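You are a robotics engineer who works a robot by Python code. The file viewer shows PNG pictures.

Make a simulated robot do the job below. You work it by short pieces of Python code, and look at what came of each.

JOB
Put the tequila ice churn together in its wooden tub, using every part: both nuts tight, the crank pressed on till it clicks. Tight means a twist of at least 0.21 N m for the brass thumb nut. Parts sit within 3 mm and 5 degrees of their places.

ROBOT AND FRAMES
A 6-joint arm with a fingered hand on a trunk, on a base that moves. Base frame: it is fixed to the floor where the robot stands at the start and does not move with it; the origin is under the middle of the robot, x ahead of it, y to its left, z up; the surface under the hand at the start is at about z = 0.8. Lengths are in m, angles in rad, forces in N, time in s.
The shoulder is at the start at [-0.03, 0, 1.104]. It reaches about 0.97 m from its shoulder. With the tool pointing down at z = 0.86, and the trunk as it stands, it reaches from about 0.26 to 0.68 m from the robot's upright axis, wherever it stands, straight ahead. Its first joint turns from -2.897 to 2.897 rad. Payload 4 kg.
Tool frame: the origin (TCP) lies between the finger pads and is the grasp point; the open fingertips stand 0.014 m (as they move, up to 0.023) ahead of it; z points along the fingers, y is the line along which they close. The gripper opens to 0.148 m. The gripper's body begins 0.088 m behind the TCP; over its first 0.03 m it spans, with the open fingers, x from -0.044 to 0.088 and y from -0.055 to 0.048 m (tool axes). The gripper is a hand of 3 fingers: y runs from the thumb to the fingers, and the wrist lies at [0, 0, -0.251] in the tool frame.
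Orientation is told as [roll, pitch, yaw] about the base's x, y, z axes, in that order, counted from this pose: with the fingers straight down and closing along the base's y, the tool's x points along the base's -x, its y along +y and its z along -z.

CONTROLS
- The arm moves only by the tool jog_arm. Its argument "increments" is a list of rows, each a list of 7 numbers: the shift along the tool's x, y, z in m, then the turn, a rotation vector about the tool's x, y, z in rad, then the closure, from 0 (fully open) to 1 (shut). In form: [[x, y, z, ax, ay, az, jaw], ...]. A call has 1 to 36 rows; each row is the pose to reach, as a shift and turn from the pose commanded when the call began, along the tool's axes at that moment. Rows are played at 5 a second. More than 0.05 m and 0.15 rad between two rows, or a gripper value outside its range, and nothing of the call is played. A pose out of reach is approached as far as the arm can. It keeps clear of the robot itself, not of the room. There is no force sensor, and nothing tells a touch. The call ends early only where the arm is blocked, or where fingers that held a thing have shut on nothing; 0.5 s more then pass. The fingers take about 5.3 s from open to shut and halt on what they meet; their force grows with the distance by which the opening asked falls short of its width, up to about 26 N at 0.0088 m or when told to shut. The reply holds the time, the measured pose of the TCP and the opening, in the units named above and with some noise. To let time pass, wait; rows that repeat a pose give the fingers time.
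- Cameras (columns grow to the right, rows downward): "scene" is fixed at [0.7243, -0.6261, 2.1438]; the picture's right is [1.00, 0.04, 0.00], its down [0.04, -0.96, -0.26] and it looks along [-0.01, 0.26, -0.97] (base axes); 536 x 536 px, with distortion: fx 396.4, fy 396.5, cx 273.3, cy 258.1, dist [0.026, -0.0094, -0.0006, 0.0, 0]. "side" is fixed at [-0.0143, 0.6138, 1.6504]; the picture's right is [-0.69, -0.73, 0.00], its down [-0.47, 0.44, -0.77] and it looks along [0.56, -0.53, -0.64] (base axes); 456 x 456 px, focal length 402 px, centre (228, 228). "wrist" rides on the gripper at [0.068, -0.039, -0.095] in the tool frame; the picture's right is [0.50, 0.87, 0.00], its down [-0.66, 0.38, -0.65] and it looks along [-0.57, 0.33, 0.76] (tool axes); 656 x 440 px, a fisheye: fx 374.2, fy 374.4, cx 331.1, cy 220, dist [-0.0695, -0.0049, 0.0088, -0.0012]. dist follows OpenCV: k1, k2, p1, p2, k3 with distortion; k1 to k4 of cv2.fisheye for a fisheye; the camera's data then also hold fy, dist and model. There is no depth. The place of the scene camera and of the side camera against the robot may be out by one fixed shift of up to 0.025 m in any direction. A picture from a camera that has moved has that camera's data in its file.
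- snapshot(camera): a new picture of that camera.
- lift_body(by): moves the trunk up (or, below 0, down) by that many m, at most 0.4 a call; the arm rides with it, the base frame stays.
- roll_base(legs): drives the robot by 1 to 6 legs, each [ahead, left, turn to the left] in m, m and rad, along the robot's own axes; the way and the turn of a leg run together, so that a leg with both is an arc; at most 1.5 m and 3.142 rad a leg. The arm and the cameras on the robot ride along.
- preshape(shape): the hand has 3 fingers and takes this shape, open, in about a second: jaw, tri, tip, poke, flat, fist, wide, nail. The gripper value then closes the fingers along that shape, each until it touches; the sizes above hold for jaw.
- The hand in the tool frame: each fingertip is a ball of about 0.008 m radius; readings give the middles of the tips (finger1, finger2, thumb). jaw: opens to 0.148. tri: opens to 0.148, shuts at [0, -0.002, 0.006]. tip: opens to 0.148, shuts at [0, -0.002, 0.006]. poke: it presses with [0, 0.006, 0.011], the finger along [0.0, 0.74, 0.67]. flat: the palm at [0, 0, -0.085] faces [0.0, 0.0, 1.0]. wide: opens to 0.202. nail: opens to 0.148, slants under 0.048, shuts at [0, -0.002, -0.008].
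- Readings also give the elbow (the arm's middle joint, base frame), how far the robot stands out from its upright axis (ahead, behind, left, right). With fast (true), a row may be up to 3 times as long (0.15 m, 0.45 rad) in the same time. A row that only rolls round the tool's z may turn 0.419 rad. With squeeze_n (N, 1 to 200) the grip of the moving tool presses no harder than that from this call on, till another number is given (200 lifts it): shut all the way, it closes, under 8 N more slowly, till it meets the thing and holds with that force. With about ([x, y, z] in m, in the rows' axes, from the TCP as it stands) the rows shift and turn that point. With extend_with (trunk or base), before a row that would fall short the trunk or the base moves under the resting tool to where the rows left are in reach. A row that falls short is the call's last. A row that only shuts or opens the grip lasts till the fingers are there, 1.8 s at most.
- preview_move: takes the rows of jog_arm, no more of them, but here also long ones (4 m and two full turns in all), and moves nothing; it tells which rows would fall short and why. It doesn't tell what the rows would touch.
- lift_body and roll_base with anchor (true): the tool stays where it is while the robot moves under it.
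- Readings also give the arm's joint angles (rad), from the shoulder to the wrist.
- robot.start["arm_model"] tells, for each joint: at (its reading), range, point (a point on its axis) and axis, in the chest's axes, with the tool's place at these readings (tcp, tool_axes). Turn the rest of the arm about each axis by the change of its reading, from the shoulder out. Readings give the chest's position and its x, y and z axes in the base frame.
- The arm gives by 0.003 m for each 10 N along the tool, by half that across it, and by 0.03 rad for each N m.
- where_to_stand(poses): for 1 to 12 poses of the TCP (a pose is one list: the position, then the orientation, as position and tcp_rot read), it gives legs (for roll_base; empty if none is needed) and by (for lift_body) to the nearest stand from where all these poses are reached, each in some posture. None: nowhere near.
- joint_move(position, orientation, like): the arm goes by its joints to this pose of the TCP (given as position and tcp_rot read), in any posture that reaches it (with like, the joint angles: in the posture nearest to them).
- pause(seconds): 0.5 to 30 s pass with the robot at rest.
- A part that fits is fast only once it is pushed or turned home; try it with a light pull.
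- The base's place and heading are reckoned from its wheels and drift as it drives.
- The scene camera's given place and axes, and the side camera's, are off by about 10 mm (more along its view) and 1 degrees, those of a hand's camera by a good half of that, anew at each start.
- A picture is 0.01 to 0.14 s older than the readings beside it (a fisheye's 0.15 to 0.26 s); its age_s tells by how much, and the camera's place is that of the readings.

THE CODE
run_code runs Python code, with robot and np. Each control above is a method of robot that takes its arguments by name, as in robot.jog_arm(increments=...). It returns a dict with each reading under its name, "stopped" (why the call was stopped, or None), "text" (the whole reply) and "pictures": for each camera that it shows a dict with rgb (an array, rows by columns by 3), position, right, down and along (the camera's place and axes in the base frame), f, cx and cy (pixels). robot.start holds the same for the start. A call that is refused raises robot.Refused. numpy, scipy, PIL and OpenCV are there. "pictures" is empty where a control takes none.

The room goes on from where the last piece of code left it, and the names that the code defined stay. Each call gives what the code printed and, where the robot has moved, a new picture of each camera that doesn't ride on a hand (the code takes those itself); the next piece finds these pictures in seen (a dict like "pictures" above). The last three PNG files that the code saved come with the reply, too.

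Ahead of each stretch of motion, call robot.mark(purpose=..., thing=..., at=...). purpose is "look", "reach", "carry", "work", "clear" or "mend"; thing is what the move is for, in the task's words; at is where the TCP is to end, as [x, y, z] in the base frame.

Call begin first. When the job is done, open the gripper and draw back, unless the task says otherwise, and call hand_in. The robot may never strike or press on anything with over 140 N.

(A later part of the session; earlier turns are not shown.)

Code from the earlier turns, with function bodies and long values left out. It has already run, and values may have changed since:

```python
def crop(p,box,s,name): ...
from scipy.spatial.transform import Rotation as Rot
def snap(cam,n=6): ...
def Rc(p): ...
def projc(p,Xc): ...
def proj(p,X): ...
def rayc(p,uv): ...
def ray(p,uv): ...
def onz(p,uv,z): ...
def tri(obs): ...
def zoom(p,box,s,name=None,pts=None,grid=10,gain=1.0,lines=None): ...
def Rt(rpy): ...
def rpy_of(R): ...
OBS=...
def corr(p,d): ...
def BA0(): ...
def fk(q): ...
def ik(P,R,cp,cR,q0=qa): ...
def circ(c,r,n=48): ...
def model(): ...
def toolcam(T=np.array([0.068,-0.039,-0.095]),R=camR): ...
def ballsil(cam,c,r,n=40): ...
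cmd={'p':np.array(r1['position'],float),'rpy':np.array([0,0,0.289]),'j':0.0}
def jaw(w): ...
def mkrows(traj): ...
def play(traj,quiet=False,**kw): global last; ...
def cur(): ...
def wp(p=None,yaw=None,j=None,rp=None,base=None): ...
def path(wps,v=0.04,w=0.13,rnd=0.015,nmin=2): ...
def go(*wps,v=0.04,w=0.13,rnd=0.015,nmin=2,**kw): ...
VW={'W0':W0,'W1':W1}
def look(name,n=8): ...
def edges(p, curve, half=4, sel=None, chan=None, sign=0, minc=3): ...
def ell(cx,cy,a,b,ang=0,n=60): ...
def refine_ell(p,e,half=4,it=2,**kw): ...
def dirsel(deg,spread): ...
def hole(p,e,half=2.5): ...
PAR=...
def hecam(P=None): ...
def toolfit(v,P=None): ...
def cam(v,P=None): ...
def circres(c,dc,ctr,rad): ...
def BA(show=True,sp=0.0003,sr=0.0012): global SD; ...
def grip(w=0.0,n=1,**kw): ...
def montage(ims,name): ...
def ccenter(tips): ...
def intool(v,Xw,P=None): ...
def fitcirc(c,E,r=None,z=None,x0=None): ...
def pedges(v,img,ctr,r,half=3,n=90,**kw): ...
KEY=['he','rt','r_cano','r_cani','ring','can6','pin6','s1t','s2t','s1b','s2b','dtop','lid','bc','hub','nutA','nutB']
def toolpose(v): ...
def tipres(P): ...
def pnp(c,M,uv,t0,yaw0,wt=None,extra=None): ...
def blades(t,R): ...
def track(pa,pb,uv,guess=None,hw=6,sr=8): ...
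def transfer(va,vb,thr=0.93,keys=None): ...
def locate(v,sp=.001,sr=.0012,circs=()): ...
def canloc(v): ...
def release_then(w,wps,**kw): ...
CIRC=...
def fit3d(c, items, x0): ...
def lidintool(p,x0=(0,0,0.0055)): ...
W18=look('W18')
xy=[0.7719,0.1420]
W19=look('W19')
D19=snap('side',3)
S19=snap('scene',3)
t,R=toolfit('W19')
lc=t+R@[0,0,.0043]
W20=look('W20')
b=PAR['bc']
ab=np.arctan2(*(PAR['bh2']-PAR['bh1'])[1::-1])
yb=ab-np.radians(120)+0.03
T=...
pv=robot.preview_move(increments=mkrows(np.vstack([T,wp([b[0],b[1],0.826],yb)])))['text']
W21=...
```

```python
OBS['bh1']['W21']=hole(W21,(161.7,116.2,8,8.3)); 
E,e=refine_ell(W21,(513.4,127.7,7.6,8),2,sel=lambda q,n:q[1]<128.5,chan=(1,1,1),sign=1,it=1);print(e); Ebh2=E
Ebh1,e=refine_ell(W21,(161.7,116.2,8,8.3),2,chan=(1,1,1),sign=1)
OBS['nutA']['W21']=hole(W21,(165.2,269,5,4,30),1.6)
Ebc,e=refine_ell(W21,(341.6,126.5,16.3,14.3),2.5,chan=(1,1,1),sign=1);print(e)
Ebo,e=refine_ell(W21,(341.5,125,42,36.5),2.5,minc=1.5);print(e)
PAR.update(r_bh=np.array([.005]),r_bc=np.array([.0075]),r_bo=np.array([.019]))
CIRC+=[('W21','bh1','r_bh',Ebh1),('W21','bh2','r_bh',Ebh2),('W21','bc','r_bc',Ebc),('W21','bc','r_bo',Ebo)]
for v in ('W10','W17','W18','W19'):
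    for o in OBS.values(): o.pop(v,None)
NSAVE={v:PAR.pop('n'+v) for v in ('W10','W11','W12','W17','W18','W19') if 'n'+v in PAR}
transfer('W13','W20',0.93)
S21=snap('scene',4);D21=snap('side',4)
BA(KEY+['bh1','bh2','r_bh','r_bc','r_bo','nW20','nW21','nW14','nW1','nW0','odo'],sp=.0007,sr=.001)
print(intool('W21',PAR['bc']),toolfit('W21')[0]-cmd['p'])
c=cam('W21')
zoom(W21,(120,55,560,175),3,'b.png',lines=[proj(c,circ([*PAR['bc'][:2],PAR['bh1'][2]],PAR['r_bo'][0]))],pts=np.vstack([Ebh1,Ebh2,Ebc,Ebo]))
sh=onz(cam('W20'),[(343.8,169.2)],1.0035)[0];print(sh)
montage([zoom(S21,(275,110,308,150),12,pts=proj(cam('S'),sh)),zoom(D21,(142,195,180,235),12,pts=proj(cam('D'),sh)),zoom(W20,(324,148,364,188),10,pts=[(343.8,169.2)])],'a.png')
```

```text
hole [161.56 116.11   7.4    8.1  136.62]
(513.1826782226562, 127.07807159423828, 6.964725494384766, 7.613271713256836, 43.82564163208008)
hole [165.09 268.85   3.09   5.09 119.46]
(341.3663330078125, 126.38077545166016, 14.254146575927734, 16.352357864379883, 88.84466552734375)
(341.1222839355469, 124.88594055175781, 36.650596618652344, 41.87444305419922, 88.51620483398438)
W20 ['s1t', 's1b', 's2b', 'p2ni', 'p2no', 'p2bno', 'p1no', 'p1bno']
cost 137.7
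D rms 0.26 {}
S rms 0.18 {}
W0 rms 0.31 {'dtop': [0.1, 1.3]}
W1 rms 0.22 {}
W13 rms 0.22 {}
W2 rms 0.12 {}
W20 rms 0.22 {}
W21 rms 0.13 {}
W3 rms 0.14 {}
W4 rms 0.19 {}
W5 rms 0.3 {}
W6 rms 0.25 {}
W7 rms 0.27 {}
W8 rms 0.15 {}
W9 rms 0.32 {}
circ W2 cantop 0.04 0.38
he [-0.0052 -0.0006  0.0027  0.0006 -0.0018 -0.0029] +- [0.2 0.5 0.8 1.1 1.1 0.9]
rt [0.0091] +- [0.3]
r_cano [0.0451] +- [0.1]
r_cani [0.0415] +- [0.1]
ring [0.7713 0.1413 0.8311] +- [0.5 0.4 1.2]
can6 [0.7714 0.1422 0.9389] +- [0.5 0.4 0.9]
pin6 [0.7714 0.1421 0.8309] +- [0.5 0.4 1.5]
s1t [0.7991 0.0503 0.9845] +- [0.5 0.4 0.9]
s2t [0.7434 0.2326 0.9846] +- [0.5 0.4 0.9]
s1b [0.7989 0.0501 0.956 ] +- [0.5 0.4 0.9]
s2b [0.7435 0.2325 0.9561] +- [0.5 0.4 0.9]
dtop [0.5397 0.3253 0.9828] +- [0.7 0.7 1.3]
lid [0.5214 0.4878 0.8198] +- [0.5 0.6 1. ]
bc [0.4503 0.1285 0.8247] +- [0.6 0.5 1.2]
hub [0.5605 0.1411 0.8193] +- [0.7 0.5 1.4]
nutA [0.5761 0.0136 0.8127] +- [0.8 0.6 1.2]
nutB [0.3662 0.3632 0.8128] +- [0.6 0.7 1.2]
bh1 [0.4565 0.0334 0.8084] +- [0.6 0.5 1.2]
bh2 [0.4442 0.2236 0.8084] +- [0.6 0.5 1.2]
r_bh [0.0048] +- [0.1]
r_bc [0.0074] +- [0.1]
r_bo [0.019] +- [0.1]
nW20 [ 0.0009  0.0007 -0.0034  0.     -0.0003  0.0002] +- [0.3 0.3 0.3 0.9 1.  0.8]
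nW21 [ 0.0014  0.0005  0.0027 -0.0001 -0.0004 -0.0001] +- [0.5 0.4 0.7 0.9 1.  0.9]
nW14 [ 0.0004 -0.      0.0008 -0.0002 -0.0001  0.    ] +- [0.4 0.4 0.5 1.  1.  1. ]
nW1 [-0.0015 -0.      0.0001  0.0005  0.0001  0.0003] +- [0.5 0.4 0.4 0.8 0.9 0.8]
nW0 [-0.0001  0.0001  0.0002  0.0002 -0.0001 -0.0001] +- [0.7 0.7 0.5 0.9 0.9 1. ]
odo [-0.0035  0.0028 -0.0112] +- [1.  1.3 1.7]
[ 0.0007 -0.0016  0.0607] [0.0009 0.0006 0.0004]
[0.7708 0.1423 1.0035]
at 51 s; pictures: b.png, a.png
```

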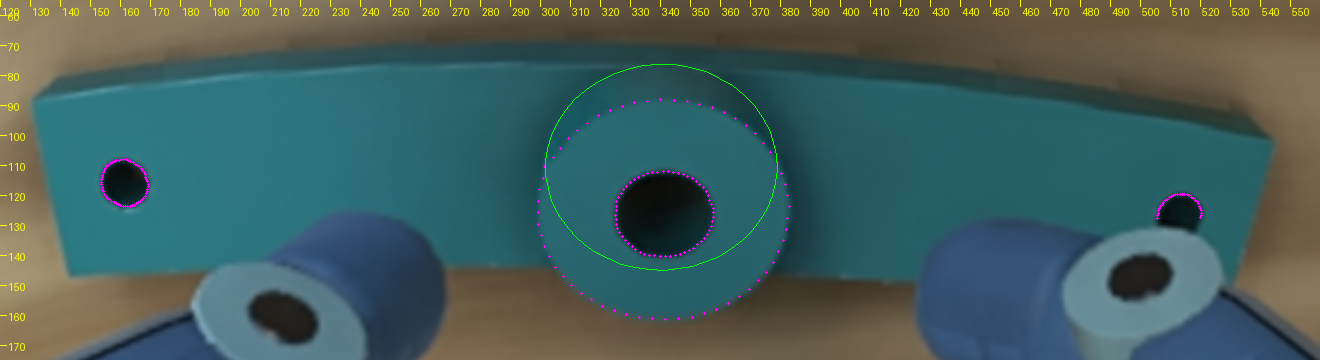

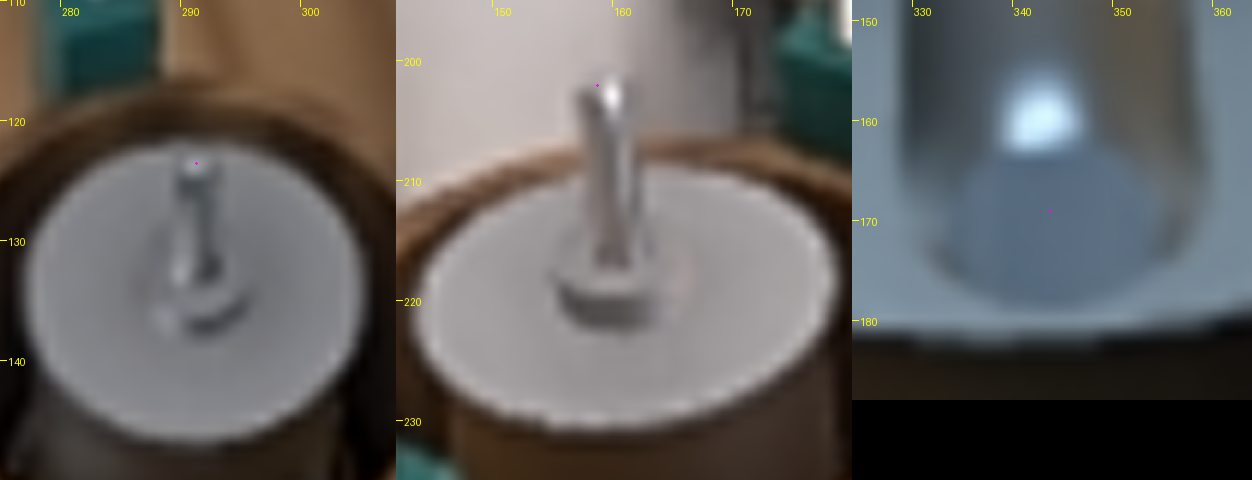

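```python
for i in range(3):
    p=snap('wrist',1); E,e=refine_ell(p,(341.6,128,16.3,14.3),6,chan=(1,1,1),sign=1);print(np.round(e,2),p['age_s'],p['position'])
print(W21['position'],W21['std'],W20['std'],W19['std'])
```

```text
[341.36 126.37  14.23  16.36  88.46] 0.181 [0.3709 0.1218 0.9767]
[341.35 126.37  14.25  16.36  88.77] 0.181 [0.3709 0.1218 0.9767]
[341.36 126.36  14.25  16.37  88.55] 0.181 [0.3709 0.1218 0.9767]
[0.3709 0.1218 0.9767] 3.085073249369563 5.864748555341694 6.15784265085968
at 51 s; pictures: none, as the robot has not moved
```

```python
LAG={'W20':np.array([0,0,-.0036]),'W21':np.array([.0016,0,.0033]),'W14':np.array([0,0,.001]),'W6':np.array([0,0,-.0006]),'W13':np.array([0,0,-.0005])}
_tp=toolpose
def toolpose(v):
    t,R=_tp(v); return t+LAG.get(v,0),R
BA(KEY+['bh1','bh2','nW20','nW21'],sp=.0007,sr=.001)
_path=path
def path(wps,v=0.04,w=0.13,rnd=0.015,nmin=2):
    T=_path(wps,v,w,rnd,nmin); d=T[-1]-T[-2]
    if np.linalg.norm(d[:3])>0.002: T=np.vstack([T[:-1],T[-1]-0.15*d,T[-1]])
    return T
b=PAR['bc']; zb=PAR['bh1'][2]+0.016+0.0012
robot.mark(purpose="reach",thing="bridge",at=[b[0],b[1],zb])
go(wp([b[0]+.0003,b[1],0.84],j=jaw(0.05)),wp([b[0]+.0003,b[1],zb],j=jaw(0.048)),v=0.02,rnd=.004)
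grip(0,squeeze_n=16)
W22=look('W22')
c=cam('W22')
zoom(W22,(0,0,656,440),2,'c.png',grid=20,pts=proj(c,np.array([PAR[k] for k in OBS])),lines=[proj(c,circ(PAR['bc'],.019))])
```

```text
cost 121.2
D rms 0.25 {}
S rms 0.17 {}
W0 rms 0.31 {'dtop': [0.2, 1.2]}
W1 rms 0.21 {}
W13 rms 0.23 {}
W2 rms 0.11 {}
W20 rms 0.21 {}
W21 rms 0.08 {}
W3 rms 0.12 {}
W4 rms 0.19 {}
W5 rms 0.31 {}
W6 rms 0.25 {}
W7 rms 0.27 {}
W8 rms 0.15 {}
W9 rms 0.32 {}
circ W2 cantop 0.04 0.38
he [-0.0053 -0.0005  0.0026  0.001  -0.0013 -0.0026] +- [0.2 0.5 0.8 1.  1.1 0.9]
rt [0.0091] +- [0.3]
r_cano [0.045] +- [0.1]
r_cani [0.0414] +- [0.1]
ring [0.771  0.1414 0.8315] +- [0.5 0.4 1.2]
can6 [0.7712 0.1423 0.9391] +- [0.5 0.4 0.9]
pin6 [0.7712 0.1422 0.8312] +- [0.5 0.4 1.4]
s1t [0.7988 0.0506 0.9846] +- [0.5 0.4 0.9]
s2t [0.7433 0.2325 0.9847] +- [0.5 0.4 0.9]
s1b [0.7986 0.0504 0.9562] +- [0.5 0.4 0.9]
s2b [0.7433 0.2324 0.9563] +- [0.5 0.4 0.9]
dtop [0.5398 0.3249 0.9834] +- [0.7 0.7 1.2]
lid [0.5215 0.4872 0.8206] +- [0.5 0.6 1. ]
bc [0.4505 0.1285 0.8261] +- [0.5 0.5 1.1]
hub [0.5605 0.1412 0.8202] +- [0.7 0.5 1.3]
nutA [0.576  0.014  0.8139] +- [0.8 0.6 1.1]
nutB [0.3666 0.3627 0.8139] +- [0.6 0.7 1.1]
bh1 [0.4566 0.0337 0.8097] +- [0.6 0.5 1.1]
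bh2 [0.4444 0.2235 0.8098] +- [0.5 0.5 1. ]
nW20 [ 0.001   0.0009 -0.0001  0.     -0.0003  0.0002] +- [0.3 0.3 0.3 0.9 1.  0.8]
nW21 [ 0.0002  0.0006  0.0003 -0.0001 -0.0002 -0.    ] +- [0.5 0.4 0.5 0.9 1.  0.9]
t 53.4 pos [0.449, 0.1284, 0.8277] rot [0.003, 0.002, -0.428] err mm [-1.8 -0.1  0.8] w 0.0479 tips [[0.0269, 0.0154, 0.0057], [-0.0282, 0.0164, 0.0062], [0.0002, -0.0313, 0.0055]] q [0.117, 0.368, 0.0, 2.438, 0.105, 0.185, -1.072] chest [0.1053, 0.0652, 1.1085]
t 54.9 pos [0.4497, 0.1267, 0.8258] rot [-0.001, -0.003, -0.429] err mm [-1.1 -1.8 -1.1] w 0.0336 tips [[0.02, 0.0121, 0.0047], [-0.0219, 0.0119, 0.0049], [0.0003, -0.0217, 0.0047]] q [0.115, 0.372, 0.0, 2.436, 0.08, 0.185, -1.045] chest [0.1054, 0.065, 1.1084]
W22 cam in read tool [ 0.0702 -0.0396 -0.0942] [0.0008 0.0007 0.001 ] | in cmd tool [ 0.0707 -0.0417 -0.0929] [ 0.0018 -0.0023  0.0002]
at 55 s; pictures: scene, side, c.png
```

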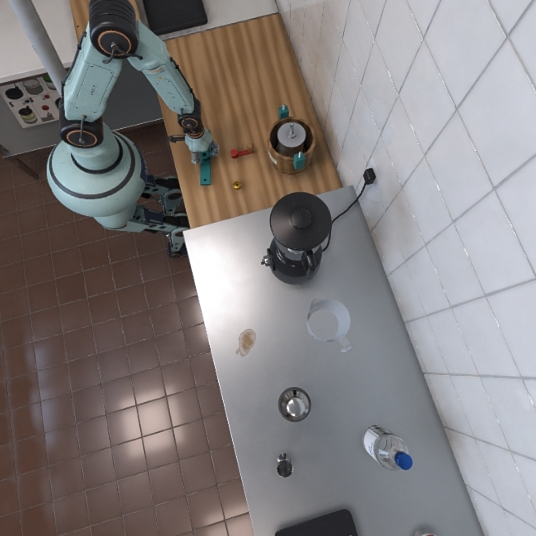

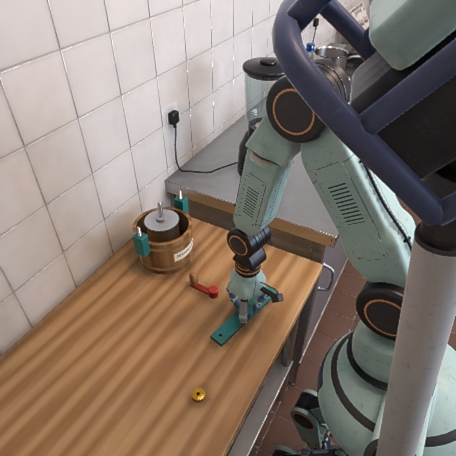

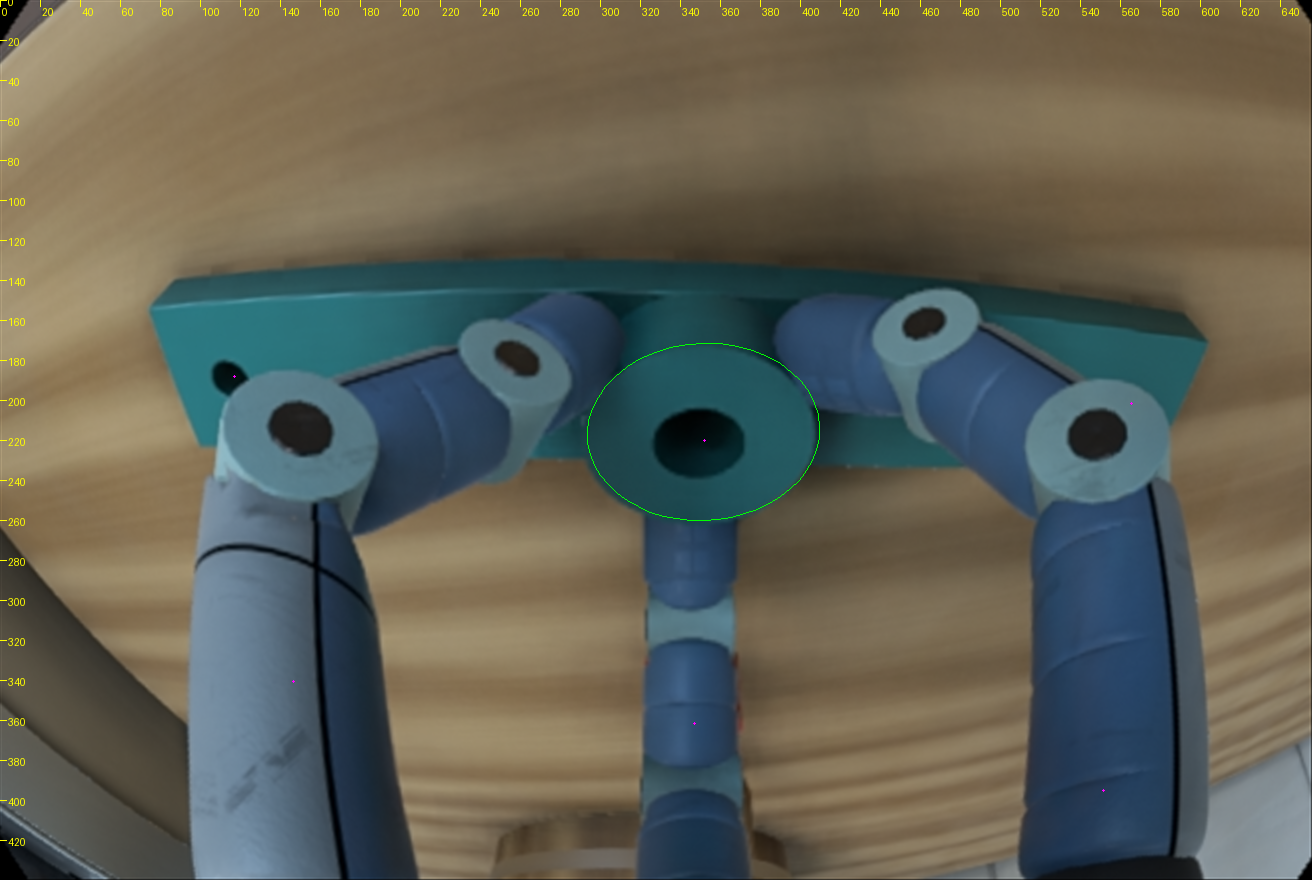

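```python
tubc=(PAR['s1t']+PAR['s2t']+PAR['s1b']+PAR['s2b'])/4; ast=np.arctan2(*(PAR['s2t']-PAR['s1t'])[1::-1]); ab=np.arctan2(*(PAR['bh2']-PAR['bh1'])[1::-1]); yp=cmd['rpy'][2]+ast-ab; print(tubc,ast,yp)
robot.mark(purpose="carry",thing="bridge",at=[tubc[0],tubc[1],0.981])
p0=cmd['p'].copy()
go(wp(p0+[0.003,0,0.06]),wp([0.66,0.137,1.05],yp-.05),wp([tubc[0]+.0005,tubc[1],1.05],yp),wp([tubc[0]+.0005,tubc[1],1.037],yp),v=0.032,rnd=0.012)
W23=look('W23');S23=snap('scene',4);D23=snap('side',4)
c=cam('W23')
zoom(W23,(0,0,656,440),2,'c.png',grid=20,pts=proj(c,np.array([PAR[k] for k in OBS])))
montage([zoom(W21,(122,72,162,155),6),zoom(W21,(512,85,552,160),6),zoom(W23,(66,128,136,232),6),zoom(W23,(560,145,615,225),6)],'a.png')
```

```text
[0.771  0.1415 0.9705] 1.8669417942917637 -0.19833021068075718
t 58.8 pos [0.7705, 0.1419, 1.0353] rot [-0.001, 0.0, -0.198] err mm [-1.   0.4 -1.7] w 0.0336 tips [[0.02, 0.0121, 0.0047], [-0.0219, 0.0119, 0.0049], [0.0003, -0.0217, 0.0047]] q [0.19, 0.653, 0.0, 1.025, 0.028, 1.314, -1.278] chest [0.1058, 0.0652, 1.1085]
W23 cam in read tool [ 0.0688 -0.0397 -0.0939] [ 0.0002 -0.0009  0.0002] | in cmd tool [ 0.0698 -0.0394 -0.0922] [ 0.0012 -0.0009 -0.0001]
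at 59 s; pictures: scene, side, c.png, a.png
```

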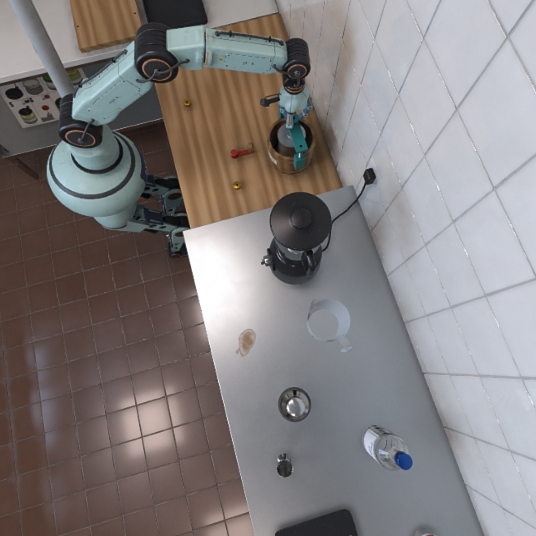

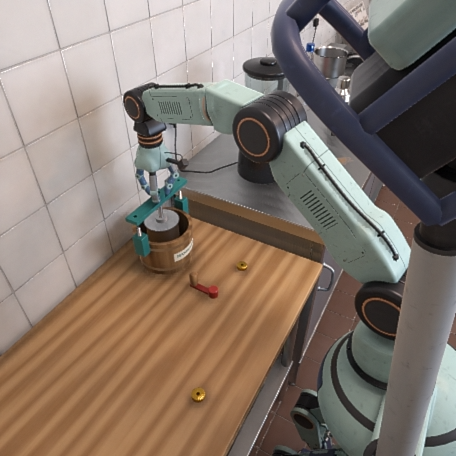

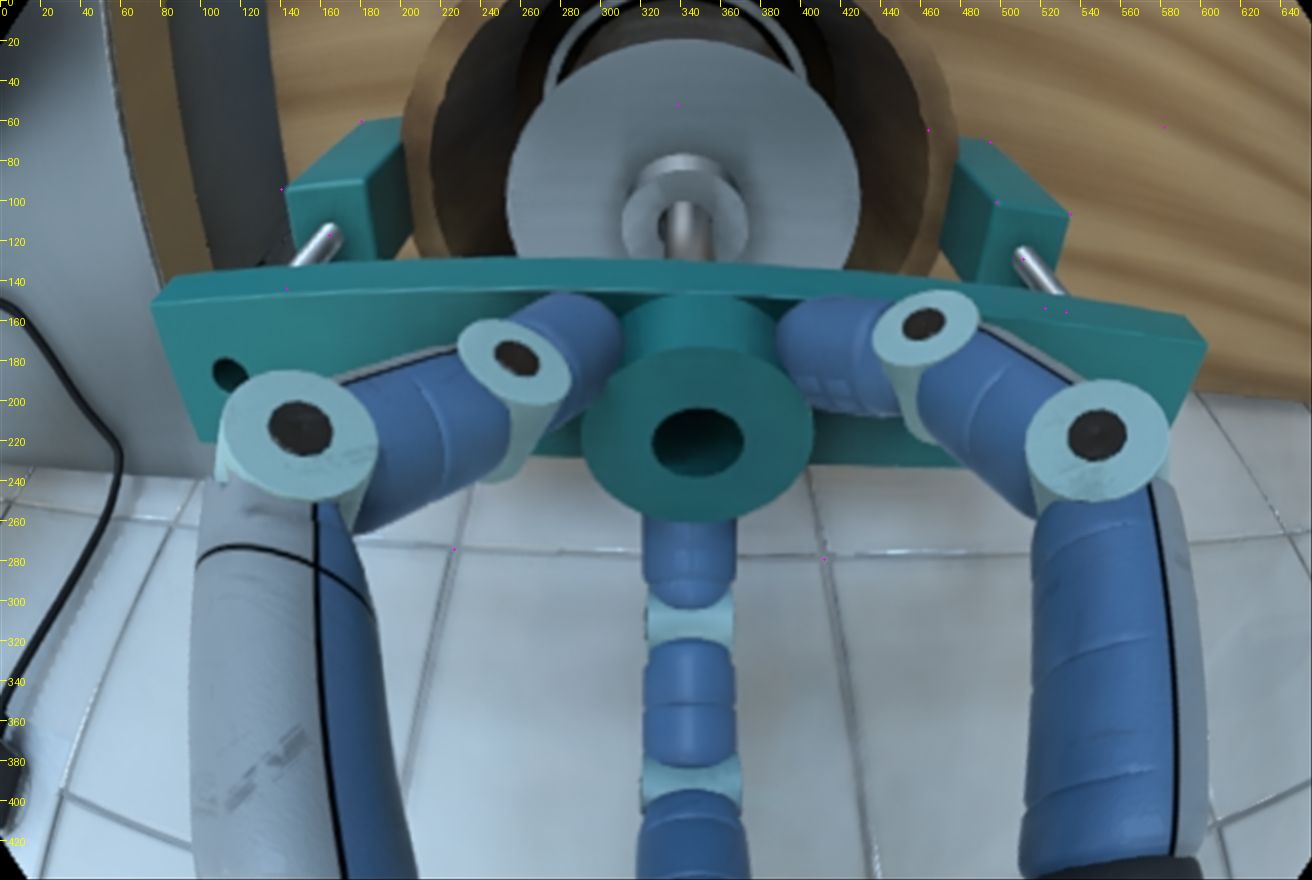

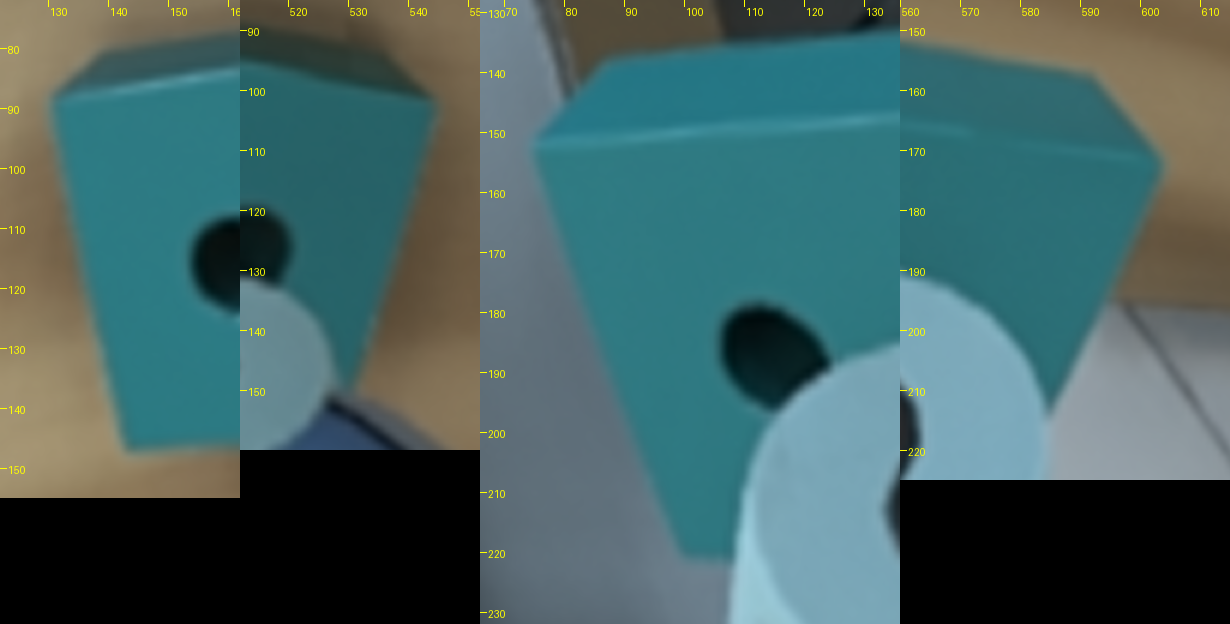

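```python
c21=cam('W21'); zt=PAR['bh1'][2]
Rb=Rot.from_euler('z',ab).as_matrix(); ob=np.array([*PAR['bc'][:2],zt])
Qt=(onz(c21,[(130.2,88.2),(142.7,147.7),(544.8,102)],zt)-ob)@Rb; print(Qt)
for z in (.006,.008,.010): print(z,((onz(c21,[(139,80.5),(536,93.3)],zt-z)-ob)@Rb).round(4).tolist())
hl=np.abs(Qt[:,0]).mean(); hw=np.abs(Qt[:,1]).mean(); hs=np.linalg.norm(PAR['bh1']-PAR['bh2'])/2; hb=PAR['bc'][2]-zt
BM=np.array([[-hl,hw,0],[-hl,-hw,0],[hl,hw,0],[-hl,hw,-.008],[hl,hw,-.008]])
uvb=[(74.7,151.8),(99.8,221),(604,171.8),(87.2,137.8),(592.3,157.2)]
def bridgepose(v,uvb):
    c=cam(v);p=VW[v]
    E1,e=refine_ell(p,(349,220.5,23,17),4,chan=(1,1,1),sign=1)
    E2=edges(p,ell(115.3,187.6,10,8.3,45),2.5,sel=dirsel(-130,115),chan=(1,1,1),sign=1)
    E3=edges(p,ell(349,217,58,44),3,sel=lambda q,n:q[1]>236 and abs(q[0]-346)>28,chan=(1,1,1),sign=1)
    d1,d2,d3=rayc(c,E1),rayc(c,E2),rayc(c,E3)
    def ex(t,R):
        q=dict(c); q['position']=R.T@(c['position']-t); q['right'],q['down'],q['along']=(R.T@Rc(c)).T
        return np.r_[circres(q,d1,np.array([0,0,hb]),PAR['r_bc'][0])/.3*np.sqrt(6/len(d1)),circres(q,d2,np.array([-hs,0,0]),PAR['r_bh'][0])/.3*np.sqrt(4/len(d2)),circres(q,d3,np.array([0,0,hb]),.019)/.3*np.sqrt(3/len(d3))]
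    t,R,res,sd=pnp(c,BM,uvb,toolfit(v)[0]-[0,0,.016],ast,extra=ex); print(res[:10].round(1),sd)
    return t,R
transfer('W20','W23',0.93,keys=['s1b','s2b','p2ni','p2no','p2bno','p1no','p1bno']);transfer('W13','W23',0.95,keys=['s1b','s2b']);locate('W23')
tb,Rbr=bridgepose('W23',uvb)
def rep(tb,Rbr):
    print('centre',tb,'euler',Rot.from_matrix(Rbr).as_euler('xyz'),'yaw err',Rot.from_matrix(Rbr).as_euler('xyz')[2]-ast,'normal',Rbr[:,2])
    for s,k in((-1,'s1t'),(1,'s2t')): print(k,(tb+Rbr@[s*hs,0,-.008]-PAR[k])*1e3)
rep(tb,Rbr)
sh=onz(cam('W20'),[(344,170.4)],1.0035)[0];print('shaft',sh)
L=[np.array([[-hl,hw,0],[-hl,-hw,0],[hl,-hw,0],[hl,hw,0],[-hl,hw,0]])@Rbr.T+tb]; H=np.array([[-hs,0,0],[hs,0,0]])@Rbr.T+tb
montage([zoom(S23,(268,88,315,168),12,lines=[proj(cam('S'),b) for b in L],pts=proj(cam('S'),H)),zoom(D23,(122,172,194,245),12,lines=[proj(cam('D'),b) for b in L],pts=proj(cam('D'),H))],'a.png')
```

```text
[[-0.1116  0.0187  0.    ]
 [-0.1118 -0.019   0.    ]
 [ 0.1119  0.0188  0.    ]]
0.006 [[-0.1086, 0.0204, -0.006], [0.1083, 0.0209, -0.006]]
0.008 [[-0.1097, 0.0198, -0.008], [0.1097, 0.0203, -0.008]]
0.01 [[-0.1109, 0.0192, -0.01], [0.111, 0.0196, -0.01]]
W23 ['s1b', 's2b', 'p2ni', 'p2no', 'p2bno', 'p1no', 'p1bno']
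W23 ['s1b', 's2b', 'p2ni', 'p2no', 'p2bno', 'p1no', 'p1bno']
loc W23 [ 0.      0.0001  0.001   0.0005  0.0001 -0.0012] 0.33 tool-cmd [-1.2  0.4 -1.1]
[ 0.1 -0.1  0.3  0.3 -1.  -0.3 -3.2  4.1  2.2  4.2] [0.0001 0.0001 0.0001 0.0046 0.0011 0.0009]
centre [0.7724 0.143  1.0201] euler [-0.0057 -0.0035  1.861 ] yaw err -0.005977592190327785 normal [-0.0045 -0.0049  1.    ]
s1t [ 0.8333  1.3216 27.1747]
s2t [ 1.9437  1.5777 27.7048]
shaft [0.7711 0.1426 1.0035]
at 59 s; pictures: a.png
```

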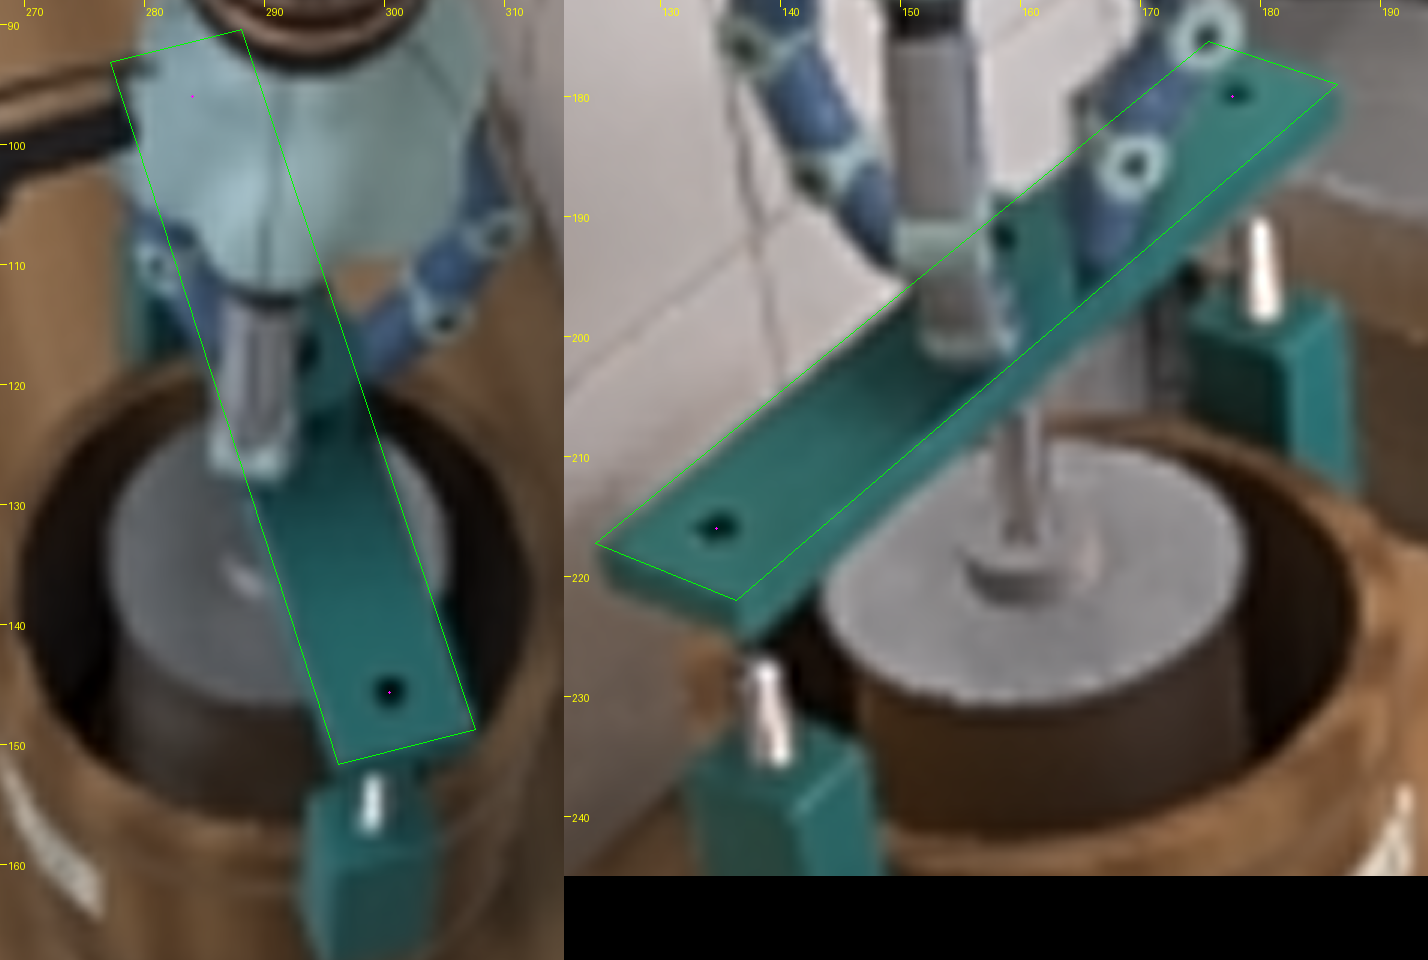

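```python
BM[3:,2]=-.0115
def rep(tb,Rbr):
    print('centre',tb,'yaw err',Rot.from_matrix(Rbr).as_euler('xyz')[2]-ast,'normal',Rbr[:,2])
    for s,k in((-1,'s1t'),(1,'s2t')): print(k,(tb+Rbr@[s*hs,0,-.0115]-PAR[k])*1e3)
tb,Rbr=bridgepose('W23',uvb);rep(tb,Rbr)
xy=cmd['p'][:2]+(tubc[:2]-tb[:2]); yw=cmd['rpy'][2]-(Rot.from_matrix(Rbr).as_euler('xyz')[2]-ast); print(xy,yw)
play([wp([*xy,z],yw) for z in (1.036,1.033,1.029,1.024,1.020,1.0175,1.0168)])
W24=look('W24');S24=snap('scene',4);D24=snap('side',4)
uv=[track(W23,W24,u,hw=5) for u in uvb];print([(u-np.array(a)).round(1).tolist()+[round(s,2)] for (u,s),a in zip(uv,uvb)])
transfer('W23','W24',0.92,keys=['s1b','s2b','p2ni','p2no','p2bno','p1no','p1bno']);locate('W24')
tb,Rbr=bridgepose('W24',[u if s>0.9 and np.abs(u-a).max()<2 else a for (u,s),a in zip(uv,uvb)]);rep(tb,Rbr)
zoom(W24,(0,0,656,300),2,'c.png',grid=20,pts=proj(cam('W24'),np.array([PAR[k] for k in OBS])))
L=[np.array([[-hl,hw,0],[-hl,-hw,0],[hl,-hw,0],[hl,hw,0],[-hl,hw,0]])@Rbr.T+tb]; H=np.array([[*PAR['s1t'][:2],tb[2]],[*PAR['s2t'][:2],tb[2]]])
montage([zoom(S24,(268,88,315,168),12,pts=proj(cam('S'),H)),zoom(D24,(122,172,194,245),12,pts=proj(cam('D'),H))],'a.png')
```

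```text
[-0.5  0.2  0.2  0.2  0.2 -0.   0.1  0.1 -0.3  0.1] [0.0001 0.0001 0.0001 0.0045 0.001  0.0009]
centre [0.7722 0.1429 1.0206] yaw err -0.0045988637568143975 normal [ 0.0049 -0.0044  1.    ]
s1t [ 0.619   1.2908 23.9048]
s2t [ 1.4788  1.4699 24.8474]
[0.7704 0.1401] -0.19373134692394278
t 60.4 pos [0.7692, 0.1391, 1.0163] rot [-0.002, -0.002, -0.192] err mm [-1.2 -1.  -0.5] w 0.0331 tips [[0.0204, 0.0111, 0.0046], [-0.0219, 0.0119, 0.0049], [0.0003, -0.0217, 0.0047]] q [0.192, 0.661, 0.0, 1.066, 0.028, 1.264, -1.29] chest [0.1058, 0.0652, 1.1085]
W24 cam in read tool [ 0.0679 -0.0381 -0.0946] [-0.0007  0.0008 -0.0013] | in cmd tool [ 0.069  -0.0392 -0.094 ] [ 0.0013 -0.0012 -0.003 ]
[[-5.0, 6.0, 0.43], [0.6, 3.1, 0.88], [-1.3, -3.8, 0.95], [-0.6, 3.0, 0.99], [-1.2, -3.4, 0.93]]
W24 ['p2ni', 'p2no', 'p2bno', 'p1no', 'p1bno']
loc W24 [-0.0005  0.0009 -0.0001  0.0003  0.0002 -0.0009] 0.41 tool-cmd [-1.4  0.6 -0.7]
[-0.7  0.7 -0.2  1.2 -0.1 -1.  -0.   0.8 -0.7 -0.5] [0.0001 0.0001 0.0001 0.0044 0.001  0.0009]
centre [0.7707 0.1416 1.0008] yaw err 0.004284486323885339 normal [-0.0061 -0.0042  1.    ]
s1t [0.1052 0.2897 4.5095]
s2t [-0.6517 -0.0216  4.8039]
at 60 s; pictures: scene, side, c.png, a.png
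```

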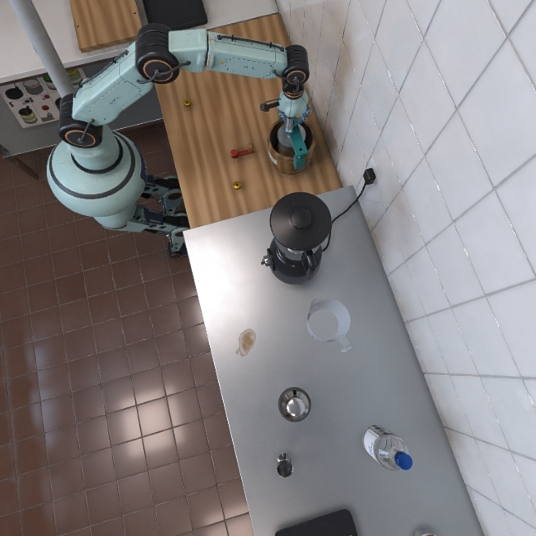

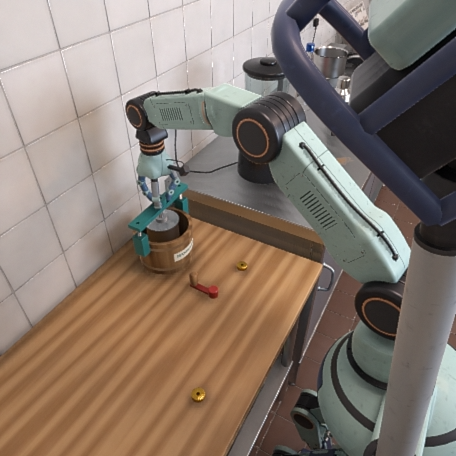

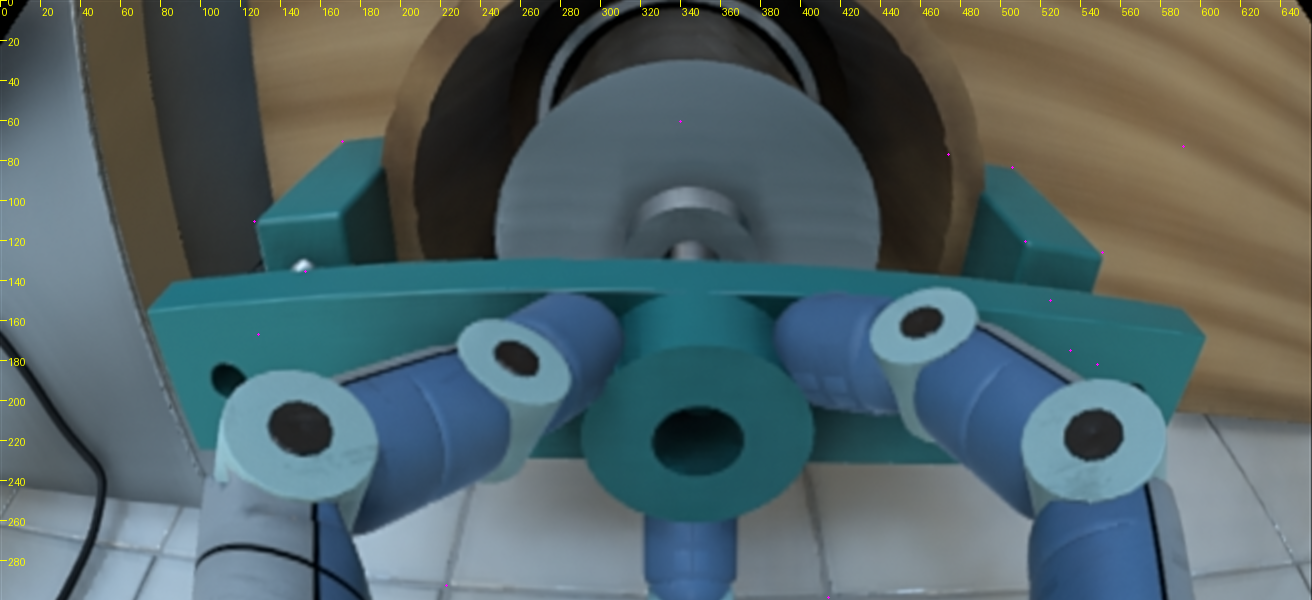

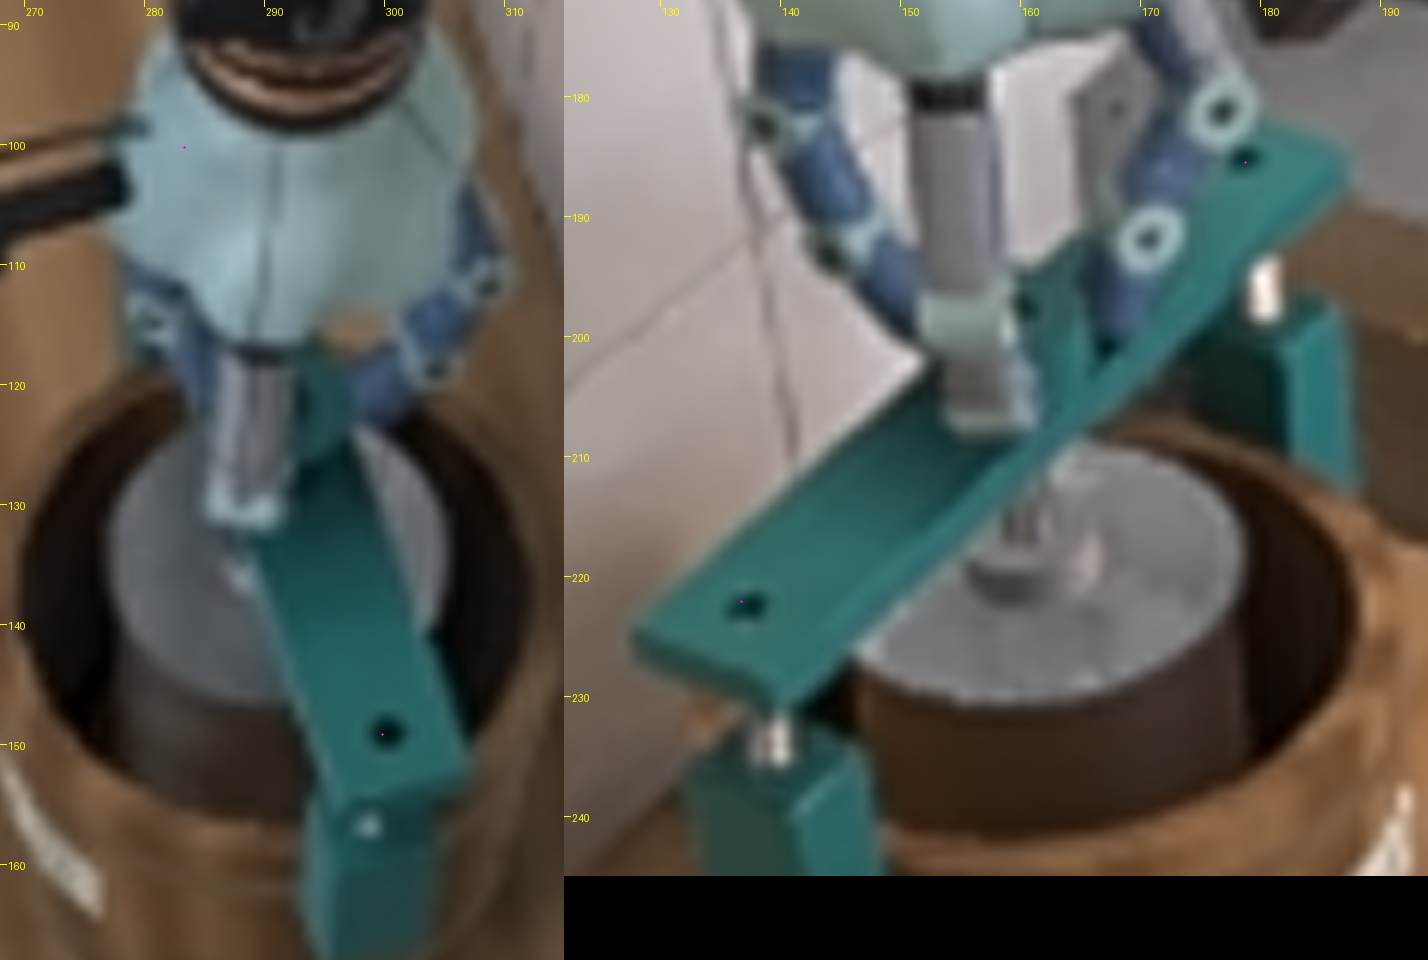

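```python
uv24=[np.array(uvb[0])+[-0.6,3.3]]+[u for u,s in uv[1:]]
import re,inspect
def bridgepose(v,uvb,dh=(0,0)):
    c=cam(v);p=VW[v]
    E1,e=refine_ell(p,(349,220.5,23,17),4,chan=(1,1,1),sign=1)
    E2=edges(p,ell(115.3+dh[0],187.6+dh[1],10,8.3,45),2.5,sel=dirsel(-140,100),chan=(1,1,1),sign=1)
    E3=edges(p,ell(349,217,58,44),3,sel=lambda q,n:q[1]>236 and abs(q[0]-346)>28,chan=(1,1,1),sign=1)
    d1,d2,d3=rayc(c,E1),rayc(c,E2),rayc(c,E3)
    def ex(t,R):
        q=dict(c); q['position']=R.T@(c['position']-t); q['right'],q['down'],q['along']=(R.T@Rc(c)).T
        return np.r_[circres(q,d1,np.array([0,0,hb]),PAR['r_bc'][0])/.3*np.sqrt(6/len(d1)),circres(q,d2,np.array([-hs,0,0]),PAR['r_bh'][0])/.3*np.sqrt(4/len(d2)),circres(q,d3,np.array([0,0,hb]),.019)/.3*np.sqrt(3/len(d3))]
    t,R,res,sd=pnp(c,BM,uvb,toolfit(v)[0]-[0,0,.016],ast,extra=ex); print(res[:10].round(1),sd)
    return t,R
tb,Rbr=bridgepose('W24',uv24,(-.3,3));rep(tb,Rbr)
H=np.array([[-hs,0,0],[hs,0,0]])@Rbr.T+tb
print(proj(cam('S'),H),hole(S24,(300.4,149,1.4,1.3),1),proj(cam('D'),H),hole(D24,(137.2,222.4,1.8,1.2),1),hole(D24,(178.7,185,1.5,1),1))
```

```text
[-0.6  0.1 -0.5  0.2  0.5 -0.  -0.1  0.2 -0.4  0.1] [0.0001 0.0001 0.0001 0.0045 0.001  0.0009]
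centre [0.7708 0.1416 1.0006] yaw err 0.011802560750903357 normal [-0.0049  0.0039  1.    ]
s1t [0.8507 0.3534 4.9649]
s2t [-1.2698 -0.3882  3.8451]
hole [300.33 149.08   1.18   1.27 172.99]
hole [137.19 222.57   1.06   1.69  76.6 ]
hole [178.58 185.15   1.05   1.21  79.33]
[[300.1092 149.0601]
 [282.9921 100.4996]] (300.3338928222656, 149.0766143798828) [[178.5052 185.3724]
 [137.264  222.5183]] (137.19041442871094, 222.56993103027344) (178.57655334472656, 185.14639282226562)
at 60 s; pictures: none, as the robot has not moved
```

```python
xy=cmd['p'][:2]+[0.0001,0]; yw=cmd['rpy'][2]-0.013
play([wp([*xy,z],yw) for z in (1.016,1.0135,1.0105,1.007,1.002,0.996,0.990,0.9855,0.983,0.982)])
W25=look('W25');S25=snap('scene',4);D25=snap('side',4)
zoom(W25,(0,0,656,330),2,'c.png',grid=20,pts=proj(cam('W25'),np.array([PAR[k] for k in OBS])))
montage([zoom(S25,(268,88,315,168),12),zoom(D25,(122,172,194,245),12)],'a.png')
```

```text
t 62.5 pos [0.77, 0.1388, 0.9842] rot [0.001, -0.001, -0.208] err mm [-0.5 -1.3  2.2] w 0.0331 tips [[0.0204, 0.0111, 0.0046], [-0.0219, 0.0119, 0.0049], [0.0003, -0.0217, 0.0047]] q [0.192, 0.688, 0.0, 1.112, 0.03, 1.192, -1.274] chest [0.1054, 0.0652, 1.1086]
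W25 cam in read tool [ 0.0688 -0.0385 -0.095 ] [ 0.0013 -0.0024 -0.0013] | in cmd tool [ 0.0692 -0.0398 -0.0971] [ 0.0003 -0.0034 -0.    ]
at 63 s; pictures: scene, side, c.png, a.png
```

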